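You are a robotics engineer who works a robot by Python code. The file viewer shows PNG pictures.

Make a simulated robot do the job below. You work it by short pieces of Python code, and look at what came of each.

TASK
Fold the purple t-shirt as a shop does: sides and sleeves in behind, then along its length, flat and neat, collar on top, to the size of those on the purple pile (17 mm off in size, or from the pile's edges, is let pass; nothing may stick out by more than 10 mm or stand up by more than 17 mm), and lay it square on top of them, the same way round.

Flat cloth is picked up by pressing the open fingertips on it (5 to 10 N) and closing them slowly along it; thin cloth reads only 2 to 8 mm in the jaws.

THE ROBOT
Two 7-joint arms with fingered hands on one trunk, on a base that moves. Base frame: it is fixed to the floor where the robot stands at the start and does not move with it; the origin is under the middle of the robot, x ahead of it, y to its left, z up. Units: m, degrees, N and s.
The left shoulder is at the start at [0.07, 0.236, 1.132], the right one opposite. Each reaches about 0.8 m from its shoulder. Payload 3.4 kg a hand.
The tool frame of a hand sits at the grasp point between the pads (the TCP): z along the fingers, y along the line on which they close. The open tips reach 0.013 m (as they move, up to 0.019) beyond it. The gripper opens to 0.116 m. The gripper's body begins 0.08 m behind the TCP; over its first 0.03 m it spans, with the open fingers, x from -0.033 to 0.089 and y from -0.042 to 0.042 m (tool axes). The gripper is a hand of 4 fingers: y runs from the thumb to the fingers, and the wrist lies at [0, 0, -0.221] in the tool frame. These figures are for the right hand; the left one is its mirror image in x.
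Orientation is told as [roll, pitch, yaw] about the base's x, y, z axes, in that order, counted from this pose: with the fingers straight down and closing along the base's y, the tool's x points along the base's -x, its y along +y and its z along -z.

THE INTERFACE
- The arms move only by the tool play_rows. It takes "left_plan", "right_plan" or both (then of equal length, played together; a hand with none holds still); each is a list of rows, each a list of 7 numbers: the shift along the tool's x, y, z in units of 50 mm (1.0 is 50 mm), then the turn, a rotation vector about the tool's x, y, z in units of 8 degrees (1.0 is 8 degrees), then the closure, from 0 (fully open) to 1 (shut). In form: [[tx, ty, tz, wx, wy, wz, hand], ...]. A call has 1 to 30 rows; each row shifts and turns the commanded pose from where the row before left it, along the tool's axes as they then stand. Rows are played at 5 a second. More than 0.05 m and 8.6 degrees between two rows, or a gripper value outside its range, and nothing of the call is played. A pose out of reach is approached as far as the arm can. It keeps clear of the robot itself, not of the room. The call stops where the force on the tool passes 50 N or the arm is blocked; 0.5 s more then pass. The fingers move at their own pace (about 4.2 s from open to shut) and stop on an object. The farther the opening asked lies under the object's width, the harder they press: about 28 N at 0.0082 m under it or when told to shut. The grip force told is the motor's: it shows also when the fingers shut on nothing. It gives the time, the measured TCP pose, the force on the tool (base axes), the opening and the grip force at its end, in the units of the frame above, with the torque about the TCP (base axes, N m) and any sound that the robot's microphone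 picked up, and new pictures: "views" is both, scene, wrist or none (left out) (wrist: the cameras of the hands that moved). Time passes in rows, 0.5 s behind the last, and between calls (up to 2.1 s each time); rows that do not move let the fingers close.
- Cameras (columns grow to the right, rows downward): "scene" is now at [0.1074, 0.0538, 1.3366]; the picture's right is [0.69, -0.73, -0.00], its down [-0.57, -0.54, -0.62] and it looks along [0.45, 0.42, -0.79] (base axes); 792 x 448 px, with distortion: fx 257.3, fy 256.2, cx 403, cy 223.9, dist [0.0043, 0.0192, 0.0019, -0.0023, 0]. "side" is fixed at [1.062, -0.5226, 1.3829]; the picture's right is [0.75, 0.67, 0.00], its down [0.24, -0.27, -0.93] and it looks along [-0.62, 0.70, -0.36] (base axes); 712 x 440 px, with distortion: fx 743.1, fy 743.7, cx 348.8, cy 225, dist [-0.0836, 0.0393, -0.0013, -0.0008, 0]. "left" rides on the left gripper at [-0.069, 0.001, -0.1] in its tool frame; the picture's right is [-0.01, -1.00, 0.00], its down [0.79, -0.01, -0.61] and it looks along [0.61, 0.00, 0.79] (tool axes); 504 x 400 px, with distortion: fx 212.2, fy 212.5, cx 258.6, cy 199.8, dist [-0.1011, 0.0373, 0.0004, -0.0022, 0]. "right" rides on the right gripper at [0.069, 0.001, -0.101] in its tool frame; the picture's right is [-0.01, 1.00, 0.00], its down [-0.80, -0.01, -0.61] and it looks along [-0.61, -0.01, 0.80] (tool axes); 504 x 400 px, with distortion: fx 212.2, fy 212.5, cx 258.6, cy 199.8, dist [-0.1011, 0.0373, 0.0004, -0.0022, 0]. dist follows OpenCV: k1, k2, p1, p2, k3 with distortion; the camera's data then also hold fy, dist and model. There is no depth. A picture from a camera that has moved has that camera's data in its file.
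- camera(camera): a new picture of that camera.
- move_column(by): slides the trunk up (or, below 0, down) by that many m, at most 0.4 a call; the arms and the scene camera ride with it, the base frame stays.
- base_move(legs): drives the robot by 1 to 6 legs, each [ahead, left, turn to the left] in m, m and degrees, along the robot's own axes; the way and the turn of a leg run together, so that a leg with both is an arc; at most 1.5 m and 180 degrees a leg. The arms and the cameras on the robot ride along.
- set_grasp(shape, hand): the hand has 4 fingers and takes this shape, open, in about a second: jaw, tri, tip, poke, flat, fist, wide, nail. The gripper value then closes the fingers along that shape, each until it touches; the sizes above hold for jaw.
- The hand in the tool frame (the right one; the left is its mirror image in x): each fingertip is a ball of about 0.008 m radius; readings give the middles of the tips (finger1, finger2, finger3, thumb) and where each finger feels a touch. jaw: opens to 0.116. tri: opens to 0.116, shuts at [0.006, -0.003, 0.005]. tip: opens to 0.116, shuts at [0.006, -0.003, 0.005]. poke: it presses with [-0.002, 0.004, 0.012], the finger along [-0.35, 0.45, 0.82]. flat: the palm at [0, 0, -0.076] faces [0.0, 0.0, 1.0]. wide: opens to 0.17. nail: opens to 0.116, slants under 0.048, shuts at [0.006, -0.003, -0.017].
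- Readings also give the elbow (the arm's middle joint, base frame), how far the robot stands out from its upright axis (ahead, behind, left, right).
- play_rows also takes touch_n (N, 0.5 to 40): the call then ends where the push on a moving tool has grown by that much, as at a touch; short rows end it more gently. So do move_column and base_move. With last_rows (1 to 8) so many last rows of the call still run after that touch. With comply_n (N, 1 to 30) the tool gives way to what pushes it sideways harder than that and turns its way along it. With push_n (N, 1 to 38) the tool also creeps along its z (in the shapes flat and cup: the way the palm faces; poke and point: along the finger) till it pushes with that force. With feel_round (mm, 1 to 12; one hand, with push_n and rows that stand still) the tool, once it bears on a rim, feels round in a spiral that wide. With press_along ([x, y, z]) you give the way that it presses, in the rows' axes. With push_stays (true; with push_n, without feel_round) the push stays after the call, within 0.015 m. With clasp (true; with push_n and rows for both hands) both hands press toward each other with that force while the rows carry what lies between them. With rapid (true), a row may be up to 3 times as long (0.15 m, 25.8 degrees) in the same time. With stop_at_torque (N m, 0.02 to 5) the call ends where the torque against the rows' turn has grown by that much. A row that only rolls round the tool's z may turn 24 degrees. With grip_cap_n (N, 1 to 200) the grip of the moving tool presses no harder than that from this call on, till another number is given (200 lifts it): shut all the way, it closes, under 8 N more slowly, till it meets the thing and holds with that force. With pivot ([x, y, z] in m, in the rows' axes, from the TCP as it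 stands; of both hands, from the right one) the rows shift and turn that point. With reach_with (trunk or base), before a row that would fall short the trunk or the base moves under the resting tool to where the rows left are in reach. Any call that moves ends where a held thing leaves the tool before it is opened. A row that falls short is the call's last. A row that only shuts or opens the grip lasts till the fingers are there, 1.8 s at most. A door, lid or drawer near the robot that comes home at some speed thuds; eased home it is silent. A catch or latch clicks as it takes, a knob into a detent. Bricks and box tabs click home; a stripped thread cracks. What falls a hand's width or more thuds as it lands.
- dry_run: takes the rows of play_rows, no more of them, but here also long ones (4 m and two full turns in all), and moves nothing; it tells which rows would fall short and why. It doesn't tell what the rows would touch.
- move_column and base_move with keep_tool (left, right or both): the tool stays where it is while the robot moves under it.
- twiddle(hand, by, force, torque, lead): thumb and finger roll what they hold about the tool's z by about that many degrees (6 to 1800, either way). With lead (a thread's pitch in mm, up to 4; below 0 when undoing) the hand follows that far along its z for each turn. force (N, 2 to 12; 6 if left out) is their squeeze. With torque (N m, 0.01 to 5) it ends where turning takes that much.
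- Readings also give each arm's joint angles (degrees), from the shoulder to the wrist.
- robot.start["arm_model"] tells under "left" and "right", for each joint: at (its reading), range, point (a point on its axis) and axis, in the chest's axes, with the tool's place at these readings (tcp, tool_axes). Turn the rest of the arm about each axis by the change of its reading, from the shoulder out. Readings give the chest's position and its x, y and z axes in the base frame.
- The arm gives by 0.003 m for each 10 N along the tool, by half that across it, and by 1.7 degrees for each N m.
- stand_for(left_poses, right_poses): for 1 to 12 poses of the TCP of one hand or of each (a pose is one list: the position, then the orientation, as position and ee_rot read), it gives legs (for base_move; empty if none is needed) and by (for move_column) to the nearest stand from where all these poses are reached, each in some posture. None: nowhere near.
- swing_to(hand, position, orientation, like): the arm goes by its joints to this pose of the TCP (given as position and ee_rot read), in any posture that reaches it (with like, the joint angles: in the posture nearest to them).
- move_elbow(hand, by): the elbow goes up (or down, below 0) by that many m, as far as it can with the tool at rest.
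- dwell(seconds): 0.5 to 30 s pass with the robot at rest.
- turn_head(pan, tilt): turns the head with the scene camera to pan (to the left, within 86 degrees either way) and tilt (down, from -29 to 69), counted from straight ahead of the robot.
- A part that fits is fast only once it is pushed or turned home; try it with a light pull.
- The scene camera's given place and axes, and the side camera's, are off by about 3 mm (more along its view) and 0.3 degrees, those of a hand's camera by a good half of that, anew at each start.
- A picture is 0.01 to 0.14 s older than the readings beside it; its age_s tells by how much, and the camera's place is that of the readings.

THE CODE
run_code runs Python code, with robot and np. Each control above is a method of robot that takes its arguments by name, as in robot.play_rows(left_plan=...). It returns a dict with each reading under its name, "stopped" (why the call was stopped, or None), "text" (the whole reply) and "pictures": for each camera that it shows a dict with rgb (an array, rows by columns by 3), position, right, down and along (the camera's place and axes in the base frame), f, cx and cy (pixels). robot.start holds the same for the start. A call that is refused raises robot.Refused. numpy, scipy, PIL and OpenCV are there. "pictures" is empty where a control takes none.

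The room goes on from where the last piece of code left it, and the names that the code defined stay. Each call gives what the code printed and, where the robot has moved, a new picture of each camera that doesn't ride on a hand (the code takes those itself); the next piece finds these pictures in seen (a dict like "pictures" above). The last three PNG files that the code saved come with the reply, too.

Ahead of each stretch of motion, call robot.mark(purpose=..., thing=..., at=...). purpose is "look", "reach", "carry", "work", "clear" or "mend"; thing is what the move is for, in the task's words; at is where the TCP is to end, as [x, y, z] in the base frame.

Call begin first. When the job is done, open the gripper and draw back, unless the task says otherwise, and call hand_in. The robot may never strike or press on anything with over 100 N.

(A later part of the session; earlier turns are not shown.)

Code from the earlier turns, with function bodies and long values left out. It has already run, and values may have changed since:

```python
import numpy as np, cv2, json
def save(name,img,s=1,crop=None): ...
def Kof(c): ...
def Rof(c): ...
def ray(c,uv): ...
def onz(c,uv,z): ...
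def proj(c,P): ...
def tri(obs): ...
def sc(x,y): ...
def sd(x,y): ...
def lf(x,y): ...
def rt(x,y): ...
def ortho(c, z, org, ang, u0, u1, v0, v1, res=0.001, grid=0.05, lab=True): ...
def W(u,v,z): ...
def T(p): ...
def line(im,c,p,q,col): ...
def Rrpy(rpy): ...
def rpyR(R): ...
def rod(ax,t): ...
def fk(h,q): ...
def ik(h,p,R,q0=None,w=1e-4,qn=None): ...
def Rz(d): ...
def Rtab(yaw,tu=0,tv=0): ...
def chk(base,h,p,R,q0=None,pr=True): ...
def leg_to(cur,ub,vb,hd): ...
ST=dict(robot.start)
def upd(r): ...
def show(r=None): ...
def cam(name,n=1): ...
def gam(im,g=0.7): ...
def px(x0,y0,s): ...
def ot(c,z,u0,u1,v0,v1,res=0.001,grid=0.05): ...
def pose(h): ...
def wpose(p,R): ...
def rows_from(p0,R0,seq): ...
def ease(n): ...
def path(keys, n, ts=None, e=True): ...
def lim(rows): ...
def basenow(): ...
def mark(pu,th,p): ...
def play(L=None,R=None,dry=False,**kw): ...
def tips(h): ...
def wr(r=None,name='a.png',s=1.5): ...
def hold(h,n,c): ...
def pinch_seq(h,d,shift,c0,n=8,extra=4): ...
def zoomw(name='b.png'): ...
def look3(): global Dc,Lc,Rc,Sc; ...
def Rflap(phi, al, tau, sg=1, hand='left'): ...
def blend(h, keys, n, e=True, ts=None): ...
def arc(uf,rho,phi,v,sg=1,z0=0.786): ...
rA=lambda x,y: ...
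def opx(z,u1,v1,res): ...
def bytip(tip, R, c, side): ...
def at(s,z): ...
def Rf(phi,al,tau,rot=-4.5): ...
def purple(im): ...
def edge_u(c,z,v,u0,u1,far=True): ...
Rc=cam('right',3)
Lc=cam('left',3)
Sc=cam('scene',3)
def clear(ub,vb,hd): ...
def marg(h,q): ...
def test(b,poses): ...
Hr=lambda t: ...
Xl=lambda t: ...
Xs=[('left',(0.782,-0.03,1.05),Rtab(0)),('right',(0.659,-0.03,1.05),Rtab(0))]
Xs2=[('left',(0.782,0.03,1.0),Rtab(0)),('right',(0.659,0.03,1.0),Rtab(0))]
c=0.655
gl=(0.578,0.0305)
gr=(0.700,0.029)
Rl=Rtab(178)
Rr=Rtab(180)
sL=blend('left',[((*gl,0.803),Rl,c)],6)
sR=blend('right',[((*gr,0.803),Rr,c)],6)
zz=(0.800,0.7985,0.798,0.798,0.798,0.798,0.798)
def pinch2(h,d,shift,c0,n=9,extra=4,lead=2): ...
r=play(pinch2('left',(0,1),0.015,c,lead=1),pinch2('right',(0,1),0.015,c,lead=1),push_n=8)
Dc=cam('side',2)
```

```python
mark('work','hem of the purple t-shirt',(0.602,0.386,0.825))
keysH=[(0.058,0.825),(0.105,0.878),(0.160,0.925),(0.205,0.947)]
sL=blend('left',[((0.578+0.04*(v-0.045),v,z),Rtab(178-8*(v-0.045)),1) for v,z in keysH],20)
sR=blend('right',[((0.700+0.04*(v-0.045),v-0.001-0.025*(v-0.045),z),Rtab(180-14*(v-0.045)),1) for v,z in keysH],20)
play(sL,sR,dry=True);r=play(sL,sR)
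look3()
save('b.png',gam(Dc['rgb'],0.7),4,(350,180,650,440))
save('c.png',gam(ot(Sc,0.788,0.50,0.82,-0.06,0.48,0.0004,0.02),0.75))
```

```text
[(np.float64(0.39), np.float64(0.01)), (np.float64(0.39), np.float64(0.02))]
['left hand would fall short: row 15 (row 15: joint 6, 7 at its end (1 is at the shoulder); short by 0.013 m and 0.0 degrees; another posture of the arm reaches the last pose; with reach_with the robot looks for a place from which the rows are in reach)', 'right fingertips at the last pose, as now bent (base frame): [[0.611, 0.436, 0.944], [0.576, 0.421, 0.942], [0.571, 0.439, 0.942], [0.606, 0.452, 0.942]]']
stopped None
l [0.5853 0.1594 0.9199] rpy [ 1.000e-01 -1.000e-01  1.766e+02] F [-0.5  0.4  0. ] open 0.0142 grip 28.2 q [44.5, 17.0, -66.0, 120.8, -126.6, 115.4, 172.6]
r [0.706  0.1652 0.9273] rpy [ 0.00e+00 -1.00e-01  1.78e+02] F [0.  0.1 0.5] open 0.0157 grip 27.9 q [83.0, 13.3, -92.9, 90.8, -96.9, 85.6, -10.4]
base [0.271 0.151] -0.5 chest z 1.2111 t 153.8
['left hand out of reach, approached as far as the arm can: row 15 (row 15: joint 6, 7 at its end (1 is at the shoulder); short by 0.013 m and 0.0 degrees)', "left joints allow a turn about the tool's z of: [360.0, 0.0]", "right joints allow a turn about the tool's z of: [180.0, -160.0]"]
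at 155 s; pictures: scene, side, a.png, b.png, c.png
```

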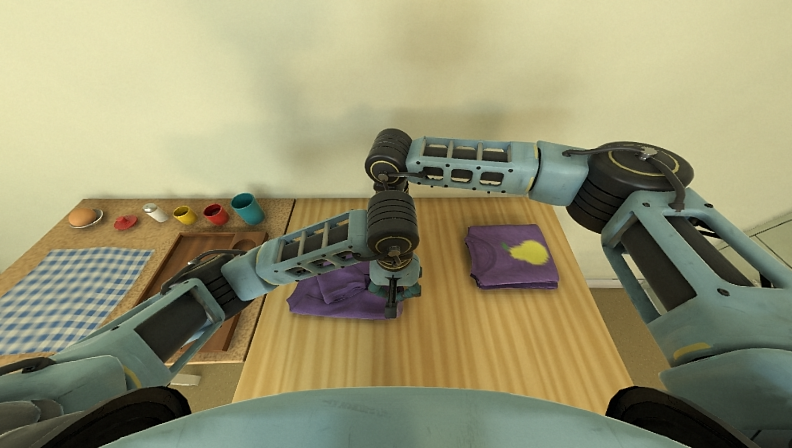

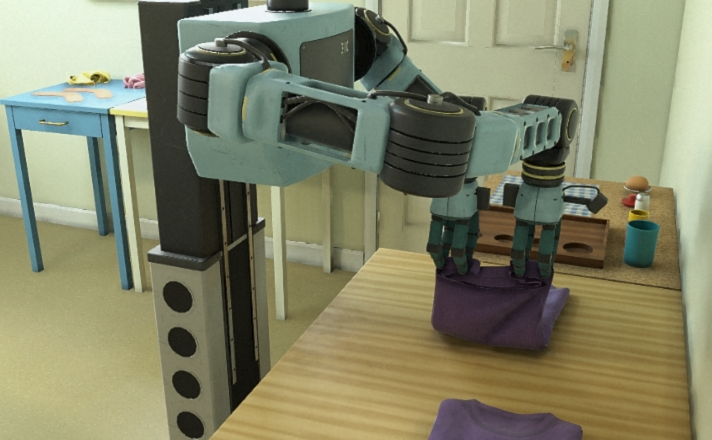

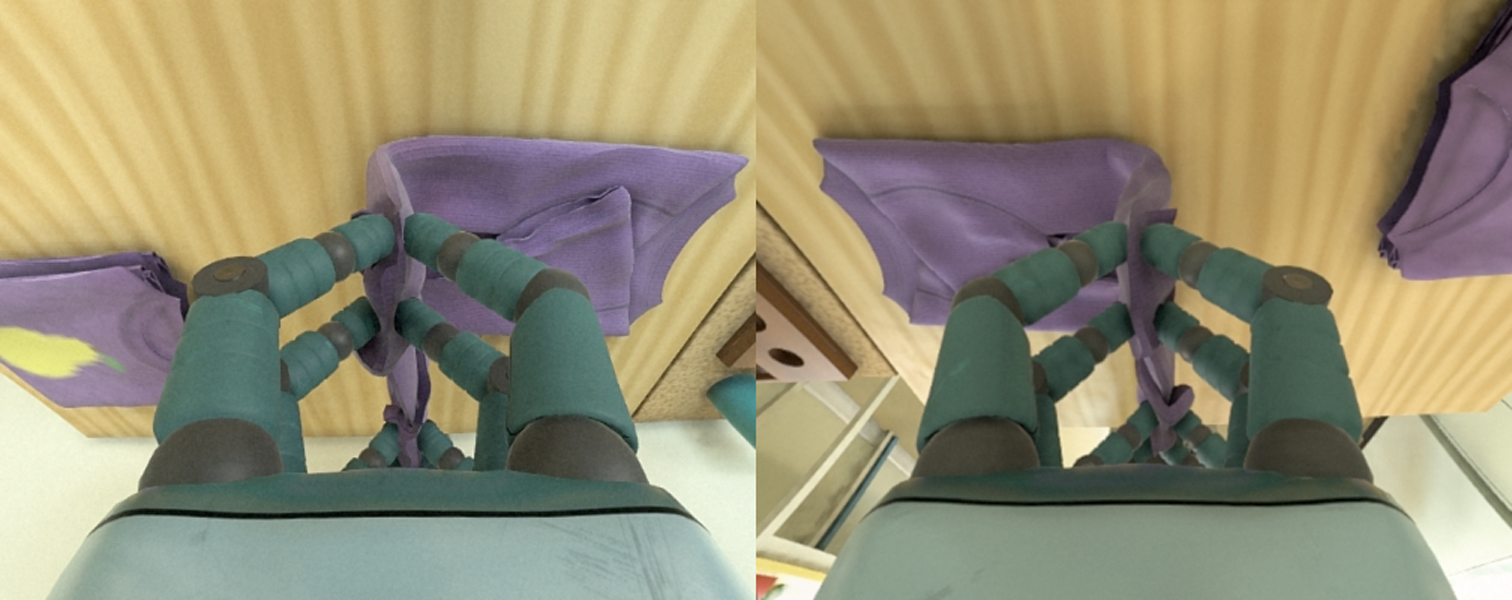

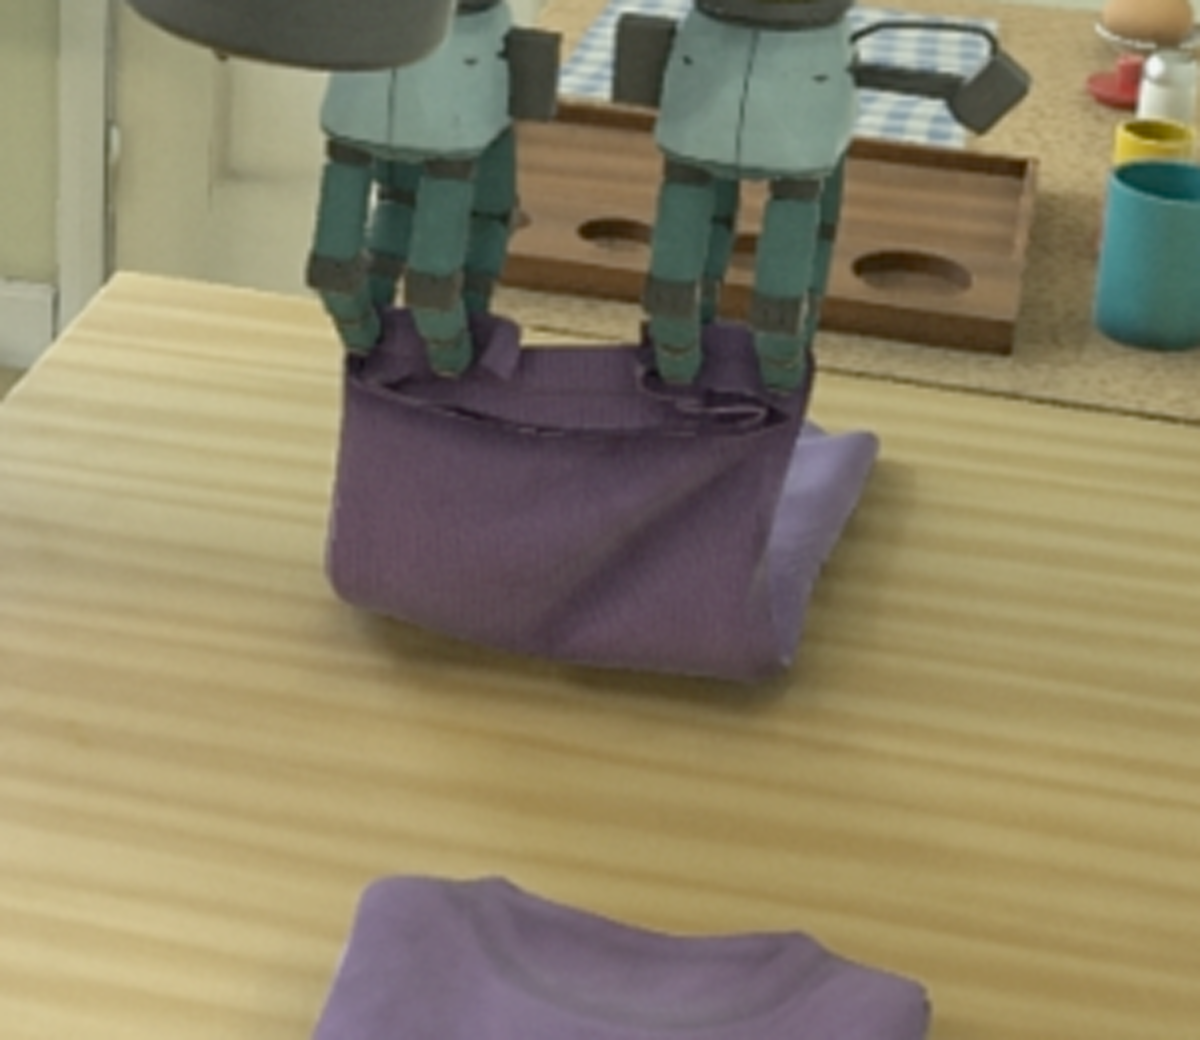

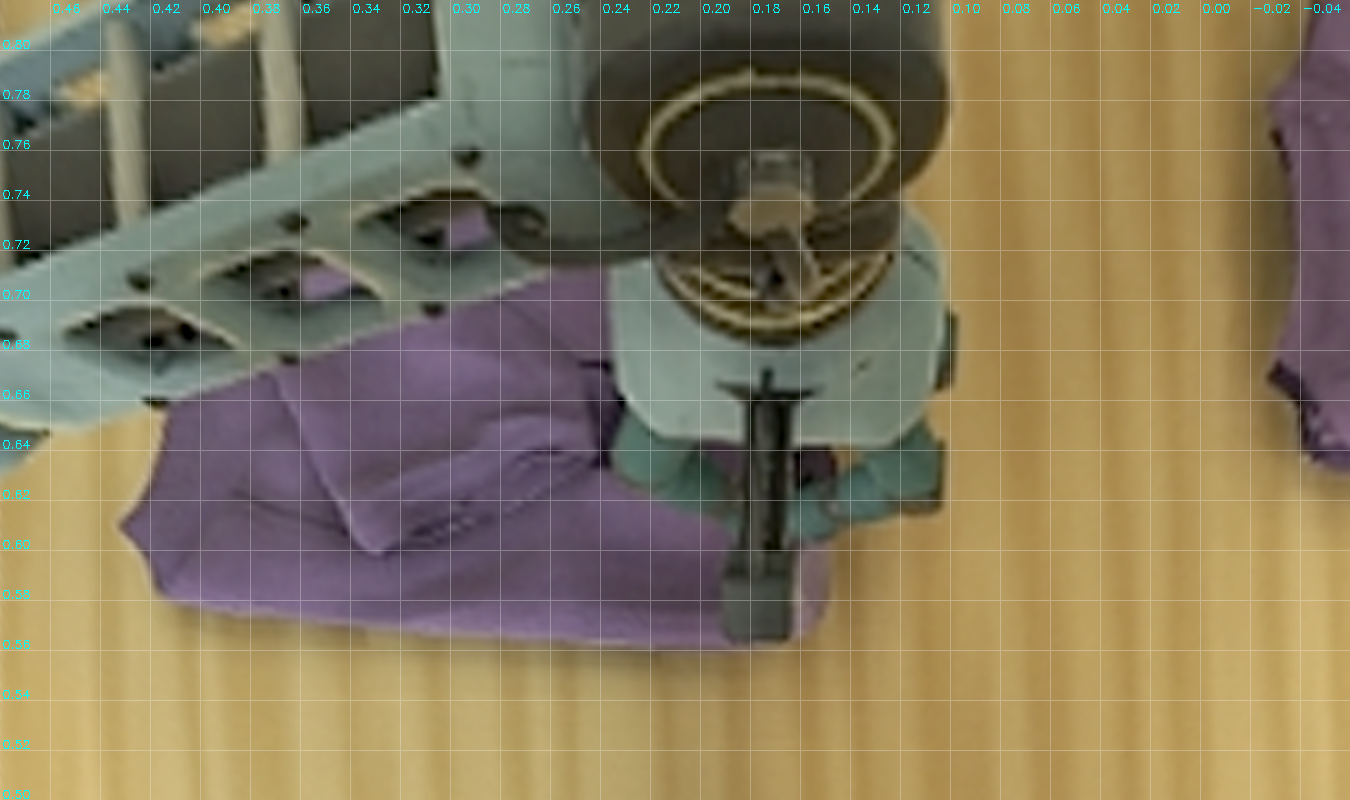

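```python
def reach_ok(L=None,R=None):
    a={}
    if L is not None: a['left_plan']=rows_from(*pose('left'),L)
    if R is not None: a['right_plan']=rows_from(*pose('right'),R)
    t=robot.dry_run(**a)['text'];ok='every row is in reach' in t and 'short' not in t
    if not ok: print('DRY:',[l for l in t.split('\n') if 'fingertips' not in l])
    return ok
def go(L=None,R=None,**kw):
    if not reach_ok(L,R): raise RuntimeError('not played')
    return play(L,R,**kw)
B=basenow();print(np.round(B,3))
nb=(0.275,0.128,30,0.08)
QL=np.array([60,20,-90,80,-110,80,120.]);QR=np.array([60,20,-90,80,-110,80,-30.])
chk(nb,'left',*pose('left'),QL);chk(nb,'right',*pose('right'),QR)
for h,p,R in Hr(0)+Hr(12): chk(nb,h,p,R,QL if h=='left' else QR)
print([np.round(clear(B[0]+(nb[0]-B[0])*t,B[1]+(nb[1]-B[1])*t,30*t),3) for t in (0,.25,.5,.75,1)])
def cur():
    c=ST['chest position'];ax=np.array(ST['chest axes'])[0];return (c[0],c[1],np.degrees(np.arctan2(ax[1],ax[0])))
lg=leg_to(cur(),*nb[:3]);print(lg)
r=robot.base_move(legs=[lg],keep_tool='both');show(r);print(np.round(basenow(),3))
```

```text
[ 0.275  0.149 -0.351  0.08 ]
l [0.585 0.159 0.92 ] q [  75.   -7.  -92.   96. -105.   91.  160.] err 0mm 0.0 elbow [0.47 0.44 1.14] wrist [0.59 0.16 1.14]
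r [0.706 0.165 0.927] q [  78.   56.  -89.  121. -100.   86.    8.] err 0mm 0.0 elbow [ 0.71 -0.14  1.17] wrist [0.71 0.17 1.15]
l [0.602 0.386 0.82 ] q [  63.   28.  -89.   98. -115.   82.  127.] err 0mm 0.0 elbow [0.36 0.57 1.1 ] wrist [0.6  0.39 1.04]
r [0.725 0.375 0.82 ] q [  68.    6.  -89.   60. -108.   79.    1.] err 0mm 0.0 elbow [0.68 0.08 1.11] wrist [0.72 0.37 1.04]
l [0.602 0.386 0.82 ] q [  56.   32.  -80.   96. -109.   78.  116.] err 0mm 0.0 elbow [0.34 0.57 1.08] wrist [0.6  0.43 1.04]
r [0.725 0.375 0.82 ] q [  70.   -9.  -92.   36. -105.   87.   -7.] err 0mm 0.0 elbow [0.63 0.14 1.12] wrist [0.72 0.42 1.04]
[array([0.03 , 0.083]), array([0.023, 0.076]), array([0.021, 0.063]), array([0.024, 0.051]), array([0.032, 0.04 ])]
[-0.00546063597611557, -0.0207349727945196, 30.35108870833588]
stopped None
l [0.5854 0.1604 0.9199] rpy [ 1.000e-01 -3.000e-01  1.771e+02] F [0.4 0.2 0.1] open 0.0142 grip 27.9 q [53.5, -9.3, -77.4, 96.1, -125.8, 109.2, 151.7]
r [0.7063 0.1676 0.9265] rpy [  0.    0.2 178.7] F [ 0.2 -0.8  0.6] open 0.0157 grip 28.1 q [83.1, 56.2, -94.3, 121.9, -98.9, 83.6, 8.0]
base [0.273 0.126] 30.2 chest z 1.2107 t 159.5
[ 0.276  0.127 30.415  0.079]
at 159 s; pictures: scene, side
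```

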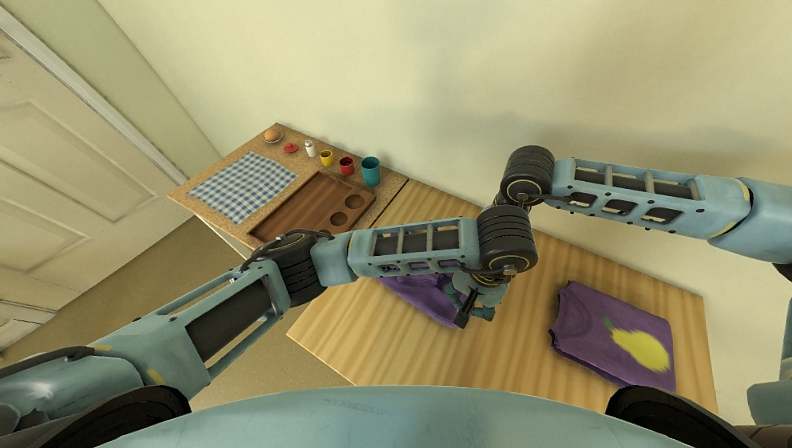

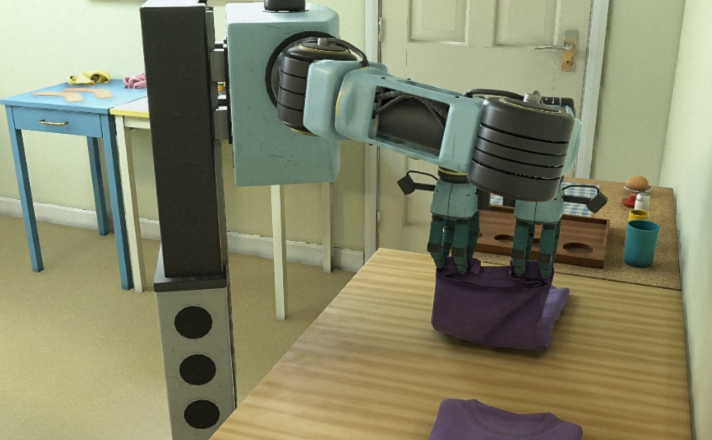

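```python
def pair(uc,vc,z,yaw,tv=0,sep=0.122,c=1):
    d=np.array([-np.cos(np.radians(yaw)),-np.sin(np.radians(yaw)),0])*sep/2   # from the middle to the right hand
    R=Rz(yaw-180)@Rtab(180,0,tv);m=np.array([uc,vc,z]);return (m-d,R,c),(m+d,R,c)
def pblend(keys,n,**kw):
    ps=[pair(*k) for k in keys];return blend('left',[p[0] for p in ps],n,**kw),blend('right',[p[1] for p in ps],n,**kw)
sL,sR=pblend([(0.648,0.205,0.944,177,-2),(0.652,0.25,0.927,176.5,-5),(0.656,0.298,0.882,176,-9),(0.659,0.338,0.847,175.5,-12)],20)
r=go(sL,sR)
look3()
save('b.png',gam(Dc['rgb'],0.7),4,(380,180,650,400))
save('c.png',np.hstack([gam(ot(c_,0.792,0.52,0.80,0.16,0.46,0.0006,0.02),0.7) for c_ in (Sc,Lc,Rc)]))
```

```text
stopped None
l [0.5972 0.3439 0.8472] rpy [1.200e+01 1.000e-01 1.755e+02] F [-0.3 -1.1  0.8] open 0.0139 grip 27.9 q [54.3, 26.9, -75.8, 100.9, -111.8, 85.6, 124.2]
r [0.7191 0.3349 0.8471] rpy [ 11.8  -0.2 175.6] F [ 0.3 -0.7  1.4] open 0.0145 grip 28.5 q [76.6, 8.2, -97.7, 64.8, -97.4, 87.5, 3.2]
base [0.273 0.126] 30.2 chest z 1.2111 t 163.9
["left joints allow a turn about the tool's z of: [300.0, -50.0]", "right joints allow a turn about the tool's z of: [170.0, -170.0]"]
at 164 s; pictures: scene, side, a.png, b.png, c.png
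```

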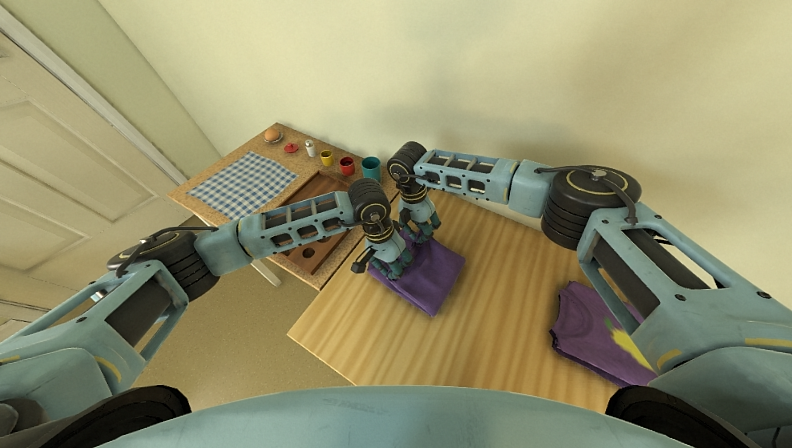

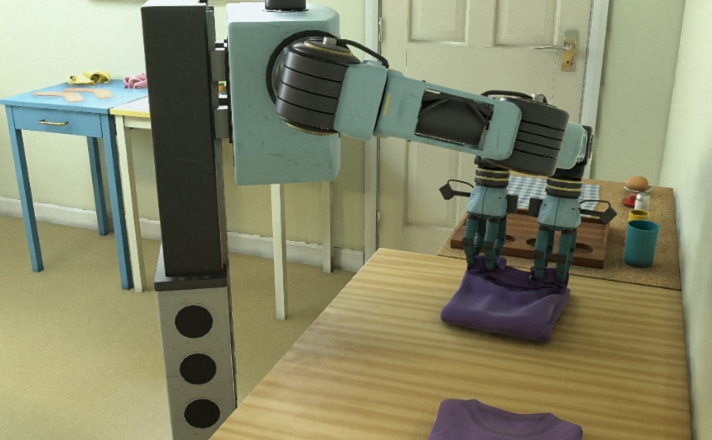

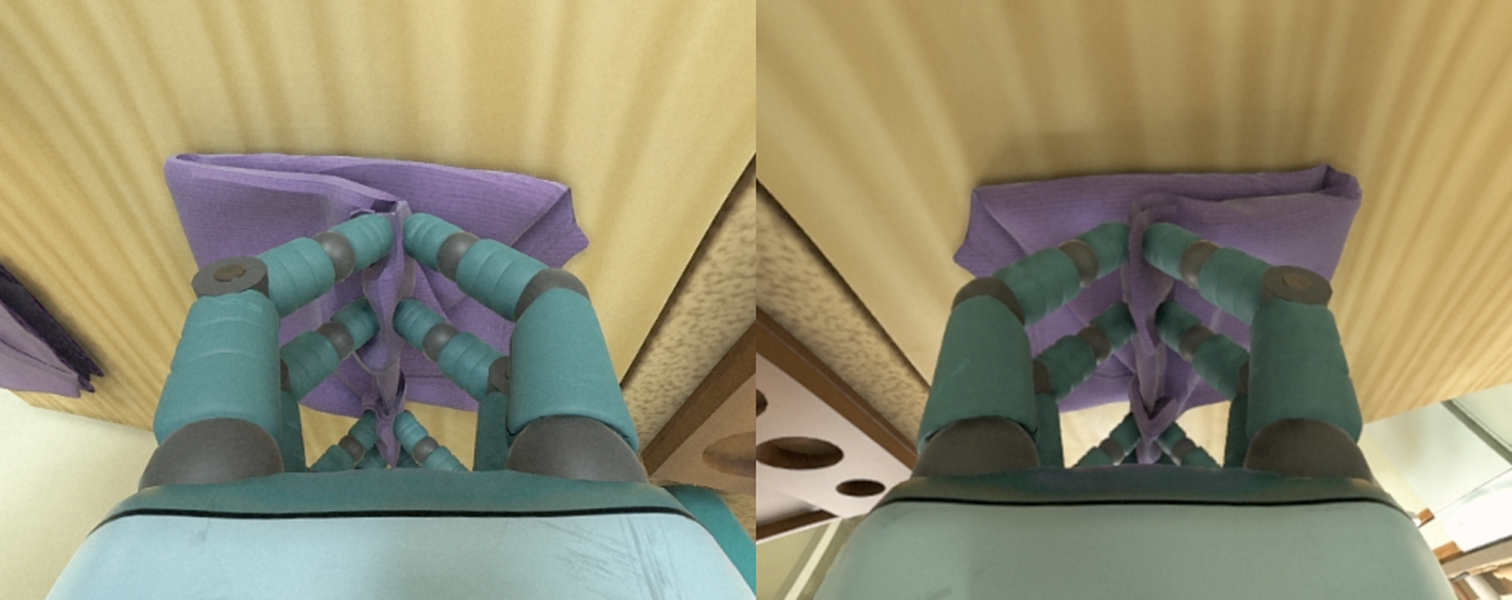

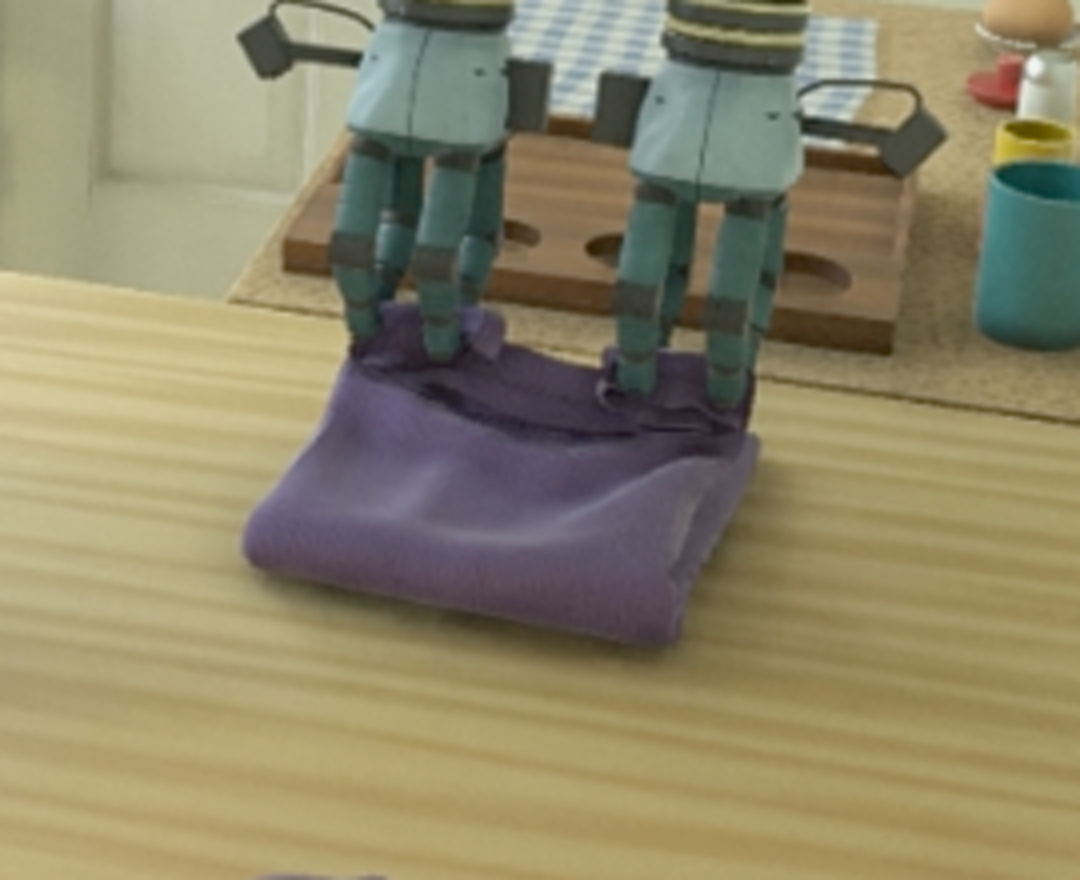

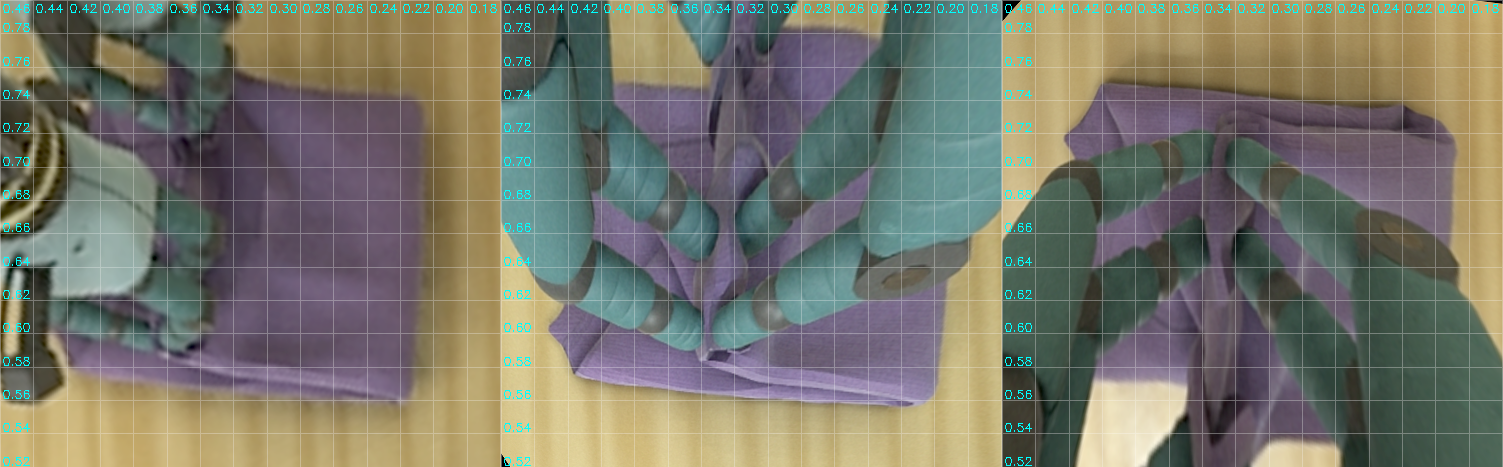

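```python
save('a.png',np.hstack([gam(ot(c_,0.795,0.53,0.78,0.17,0.46,0.0004,0.02),0.7) for c_ in (Sc,Dc)]))
lA=lambda x,y:((x+.5)/1.5-.5,(y+.5)/1.5-.5)
print('neck near',T(onz(Lc,lA(588,244),0.784)).round(4),'neck far',T(onz(Rc,rA(953,258),0.784)).round(4))
print('shoulder near',T(onz(Lc,lA(570,187),0.789)).round(4),'shoulder far',T(onz(Rc,rA(973,186),0.789)).round(4))
for z in (0.792,0.797,0.802): print(z,'fold near',T(onz(Lc,lA(164,166),z)).round(4),'fold far',T(onz(Rc,rA(1361,190),z)).round(4))
```

```text
neck near [0.607  0.4351 0.784 ] neck far [0.7144 0.4265 0.784 ]
shoulder near [0.5765 0.4176 0.789 ] shoulder far [0.7502 0.4008 0.789 ]
0.792 fold near [0.5623 0.2021 0.792 ] fold far [0.719 0.19  0.792]
0.797 fold near [0.5613 0.2076 0.797 ] fold far [0.7213 0.1953 0.797 ]
0.802 fold near [0.5602 0.213  0.802 ] fold far [0.7236 0.2005 0.802 ]
at 164 s; pictures: a.png
```

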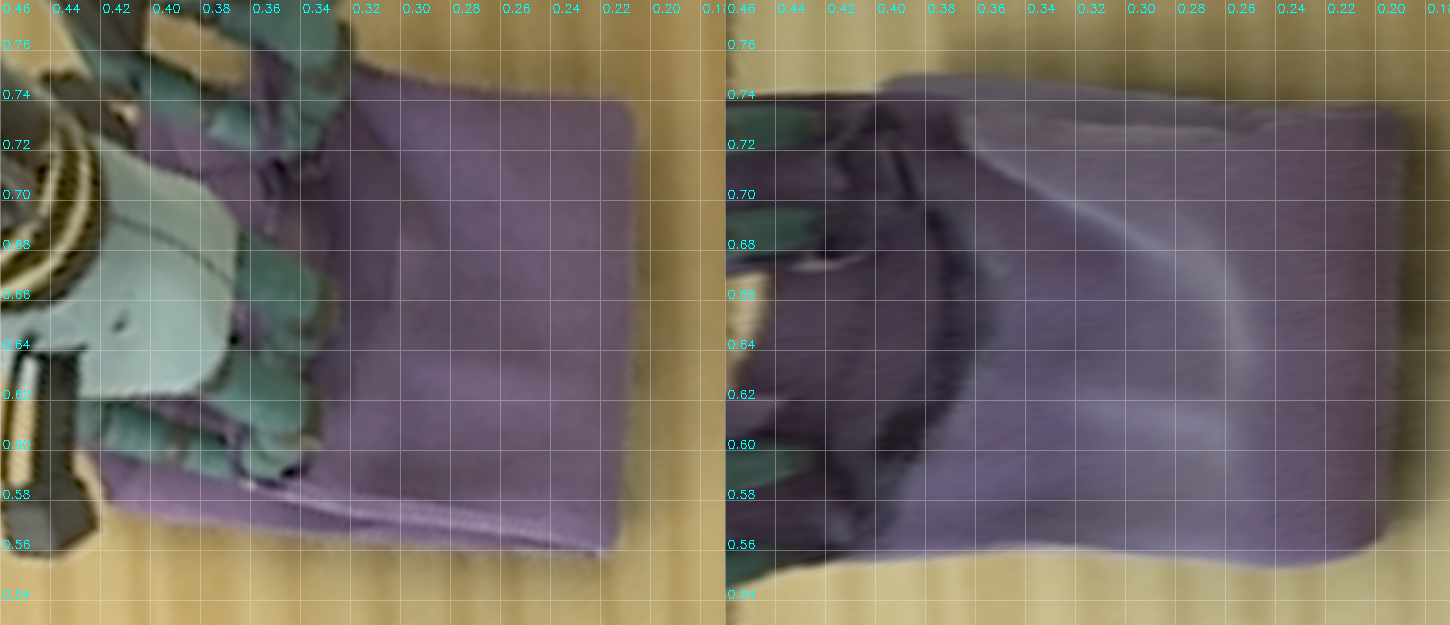

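```python
sL,sR=pblend([(0.660,0.357,0.833,175.5,-14),(0.6615,0.371,0.825,175.5,-15)],8)
r=go(sL,sR)
mark('clear','hem of the purple t-shirt',(0.60,0.37,0.855))
sL,sR=pblend([(0.6615,0.372,0.831,175.5,-13),(0.661,0.368,0.856,175.5,-2)],12)
f=lambda s,lo=0.45:[(p,R,max(lo,1-0.055*(i+1))) for i,(p,R,c) in enumerate(s)]
r=go(f(sL),f(sR))
look3()
save('b.png',gam(Dc['rgb'],0.7),5,(420,210,630,370))
save('c.png',np.hstack([gam(ot(c_,0.80,0.52,0.80,0.16,0.46,0.0006,0.02),0.7) for c_ in (Sc,Lc,Rc)]))
```

```text
stopped None
l [0.6008 0.3763 0.8246] rpy [ 15.   -0.3 175.4] F [-0.2 -0.9  0.9] open 0.0136 grip 27.6 q [52.5, 29.8, -74.4, 95.2, -108.8, 81.9, 115.4]
r [0.7221 0.3665 0.8253] rpy [ 14.9   0.3 175.6] F [-0.2 -1.1  1.1] open 0.0145 grip 28.1 q [73.6, -6.8, -99.0, 40.2, -97.4, 87.9, -5.7]
base [0.273 0.126] 30.2 chest z 1.2111 t 166.7
["left joints allow a turn about the tool's z of: [290.0, -60.0]", "right joints allow a turn about the tool's z of: [180.0, -160.0]"]
stopped None
l [0.6004 0.3719 0.8557] rpy [  2.3   0.2 175.5] F [ 0.4 -0.  -0.4] open 0.0635 grip 0.0 q [57.8, 26.5, -78.2, 102.3, -117.1, 90.9, 127.2]
r [0.7222 0.3619 0.8562] rpy [2.400e+00 1.000e-01 1.753e+02] F [-0.2 -0.6  0.5] open 0.0632 grip 0.1 q [77.1, 11.1, -95.8, 69.6, -99.2, 80.2, 5.1]
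base [0.273 0.126] 30.2 chest z 1.2111 t 169.9
["left joints allow a turn about the tool's z of: [300.0, -70.0]", "right joints allow a turn about the tool's z of: [170.0, -170.0]"]
at 170 s; pictures: scene, side, a.png, b.png, c.png
```

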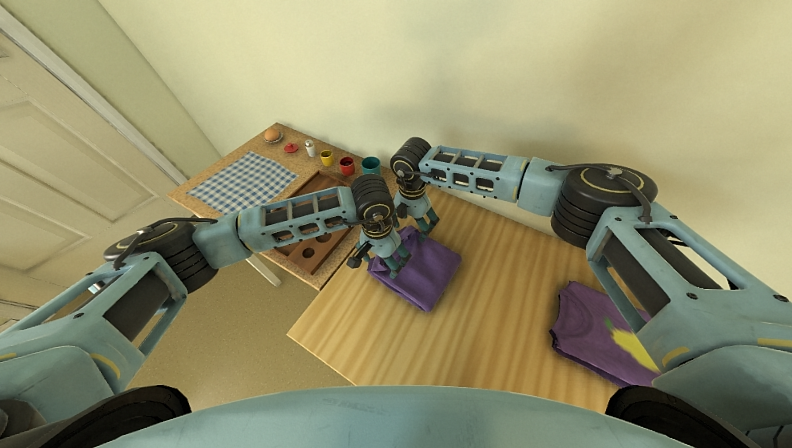

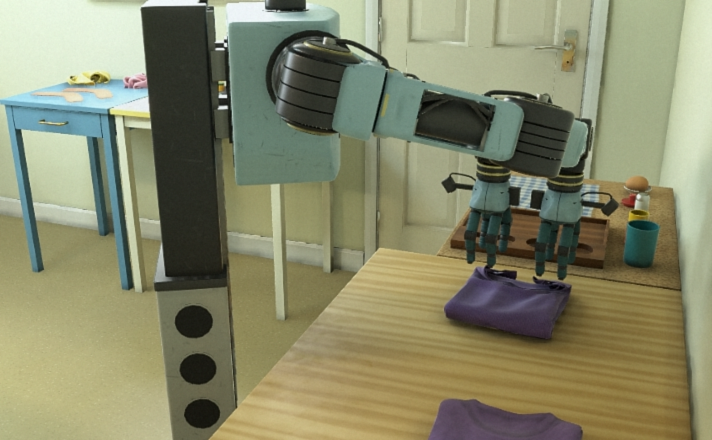

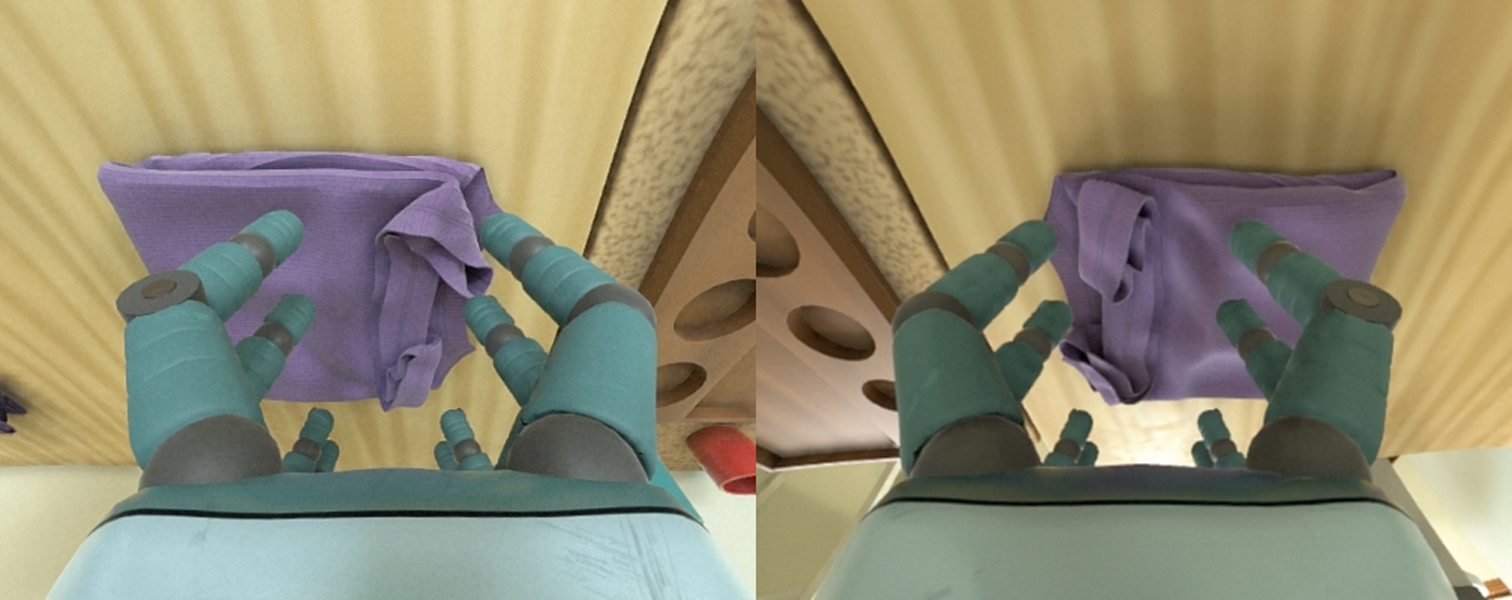

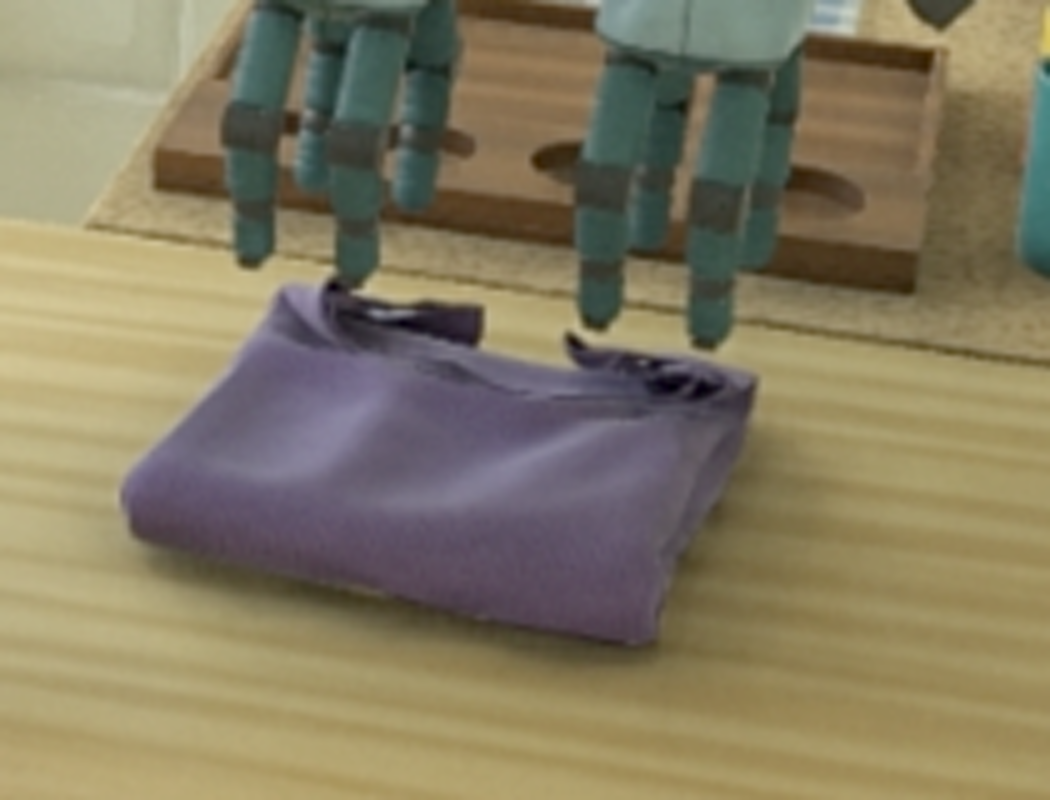

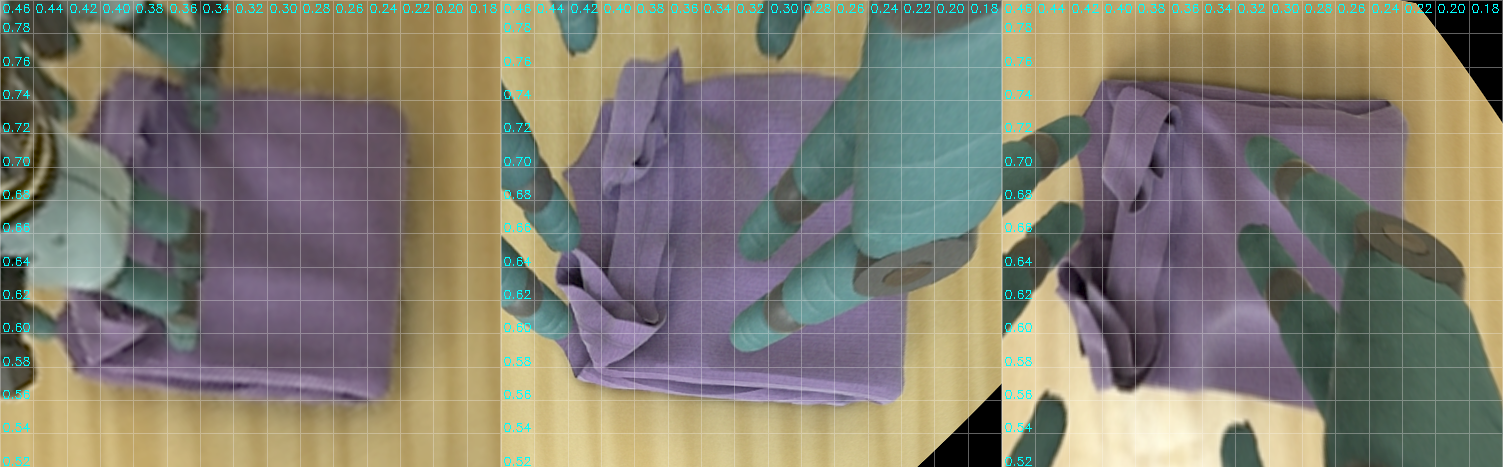

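```python
Lc=cam('left',5);Rc=cam('right',5);Dc=cam('side',5)
save('a.png',gam(Lc['rgb'],0.62),6,(190,85,350,285))
save('b.png',gam(Rc['rgb'],0.62),6,(175,95,335,285))
save('c.png',gam(Dc['rgb'],0.62),12,(465,255,585,310))
```

```text
at 170 s; pictures: a.png, b.png, c.png
```

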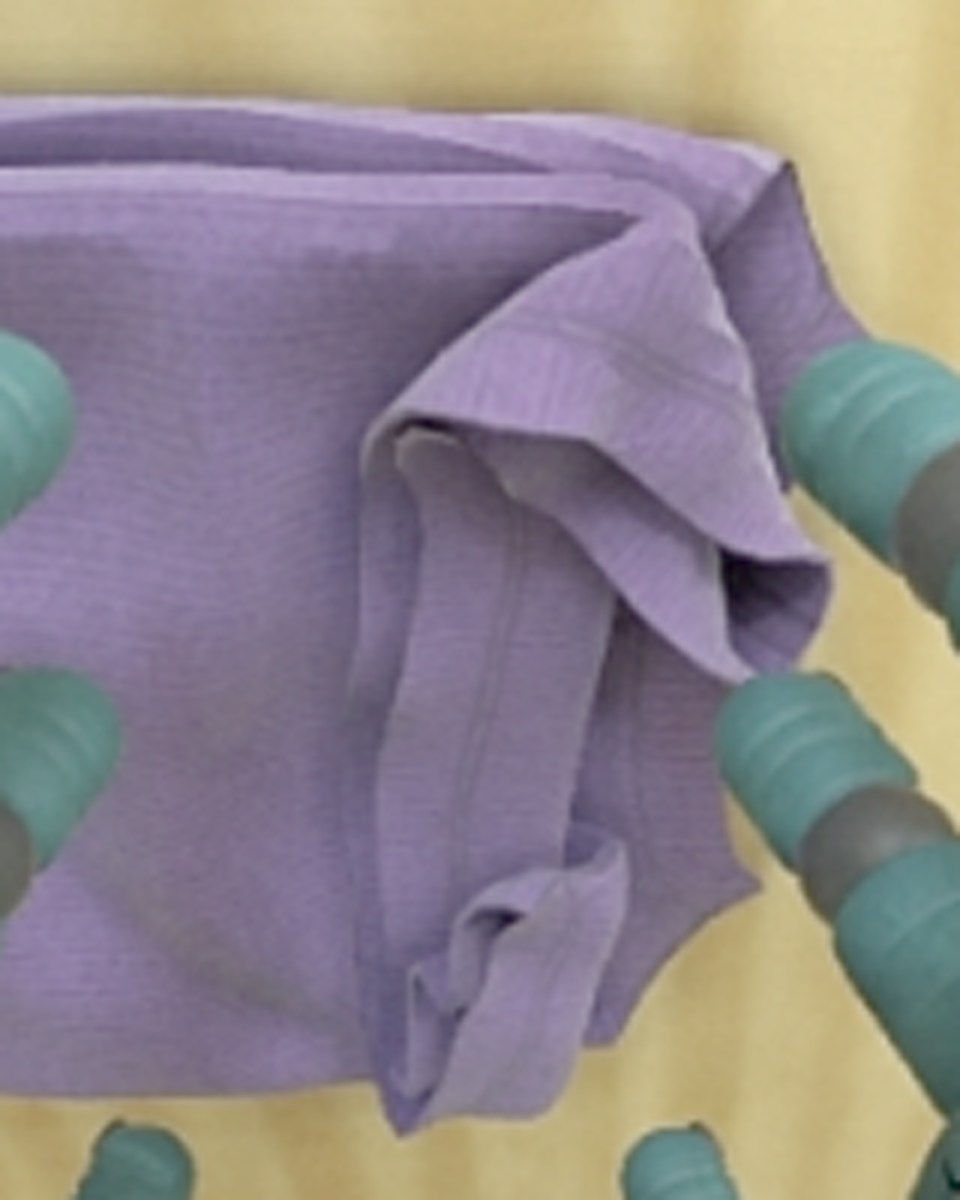

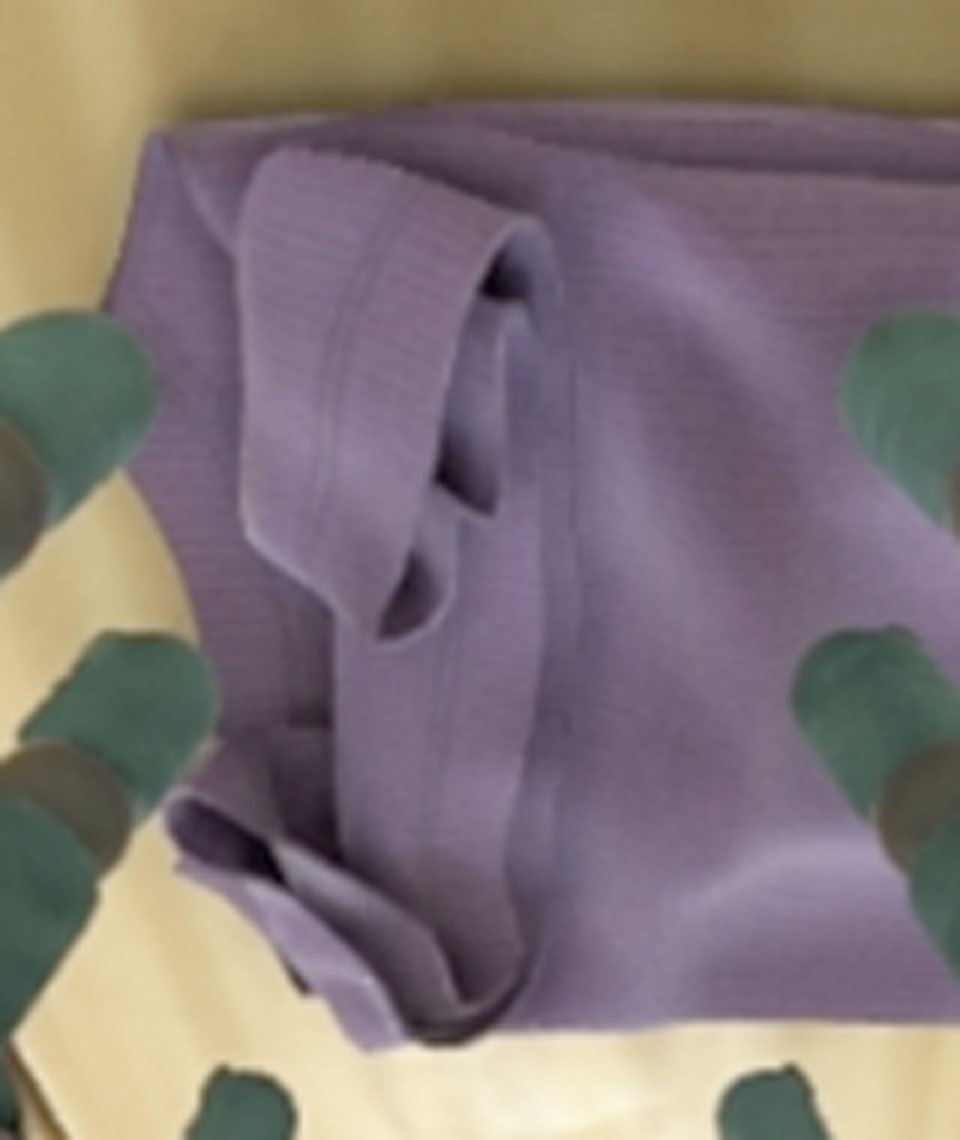

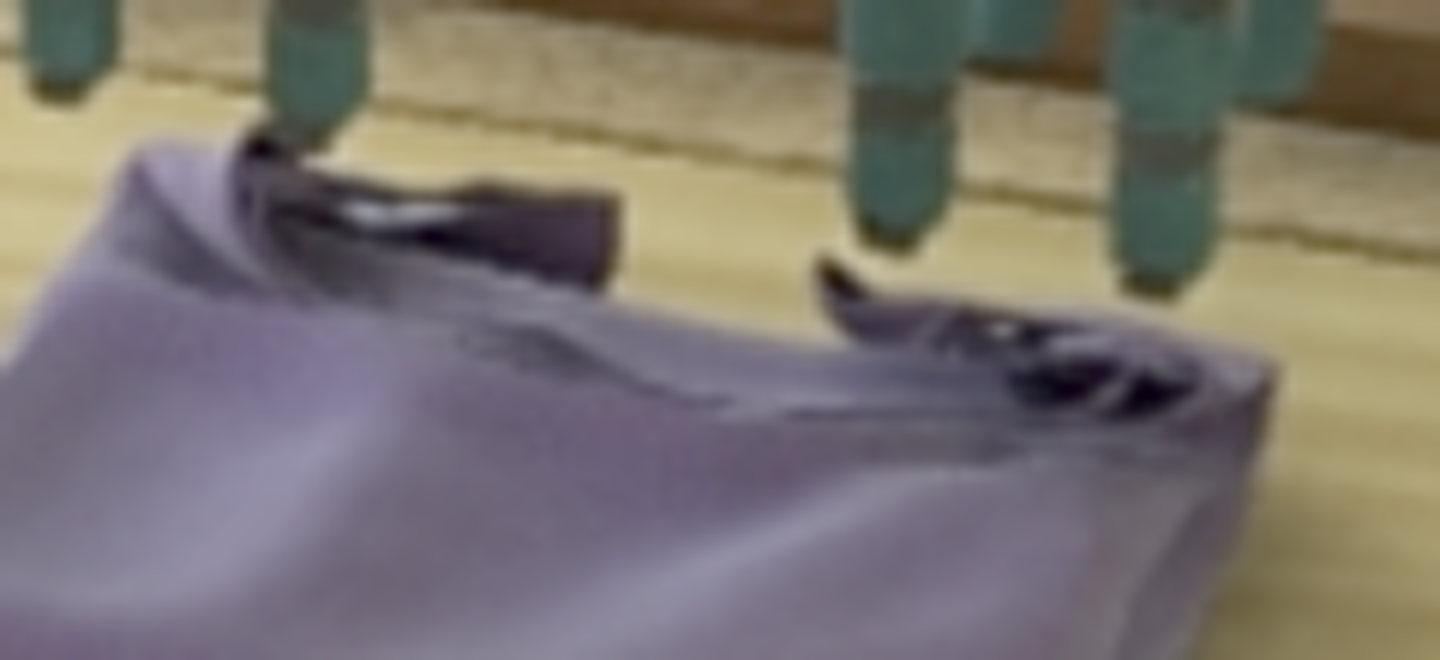

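```python
rowsI=[]
for z in (0.803,0.812,0.821):
    rowsI.append(np.hstack([gam(ot(c_,z,0.555,0.775,0.31,0.45,0.0006,0.02),0.6) for c_ in (Lc,Rc)]))
save('a.png',cv2.resize(np.hstack(rowsI),None,fx=1.05,fy=1.05))
la=px(190,85,6);ra=px(175,95,6);da=px(465,255,12)
for k,v in {'nearseam':[(Lc,la(828,565)),(Rc,ra(170,815)),(Dc,da(615,195))],'nearedge':[(Lc,la(390,420)),(Rc,ra(440,1043)),(Dc,da(250,135))],
 'farseam':[(Lc,la(515,905)),(Rc,ra(378,640)),(Dc,da(822,260))],'faredge':[(Lc,la(402,1135)),(Rc,ra(520,218)),(Dc,da(1190,378))],
 'farcrease':[(Lc,la(548,1108)),(Rc,ra(280,148))]}.items():
    p,e=tri(v);print(k,T(p).round(4),e)
```

```text
nearseam [0.6393 0.4282 0.7968] [6.0, 3.0, 7.5]
nearedge [0.5968 0.3759 0.8227] [8.6, 7.8, 1.6]
farseam [0.6839 0.3811 0.8149] [1.1, 0.7, 0.5]
faredge [0.742  0.3572 0.8172] [1.1, 0.6, 1.4]
farcrease [0.7503 0.3848 0.8069] [1.0, 1.0]
at 170 s; pictures: a.png
```

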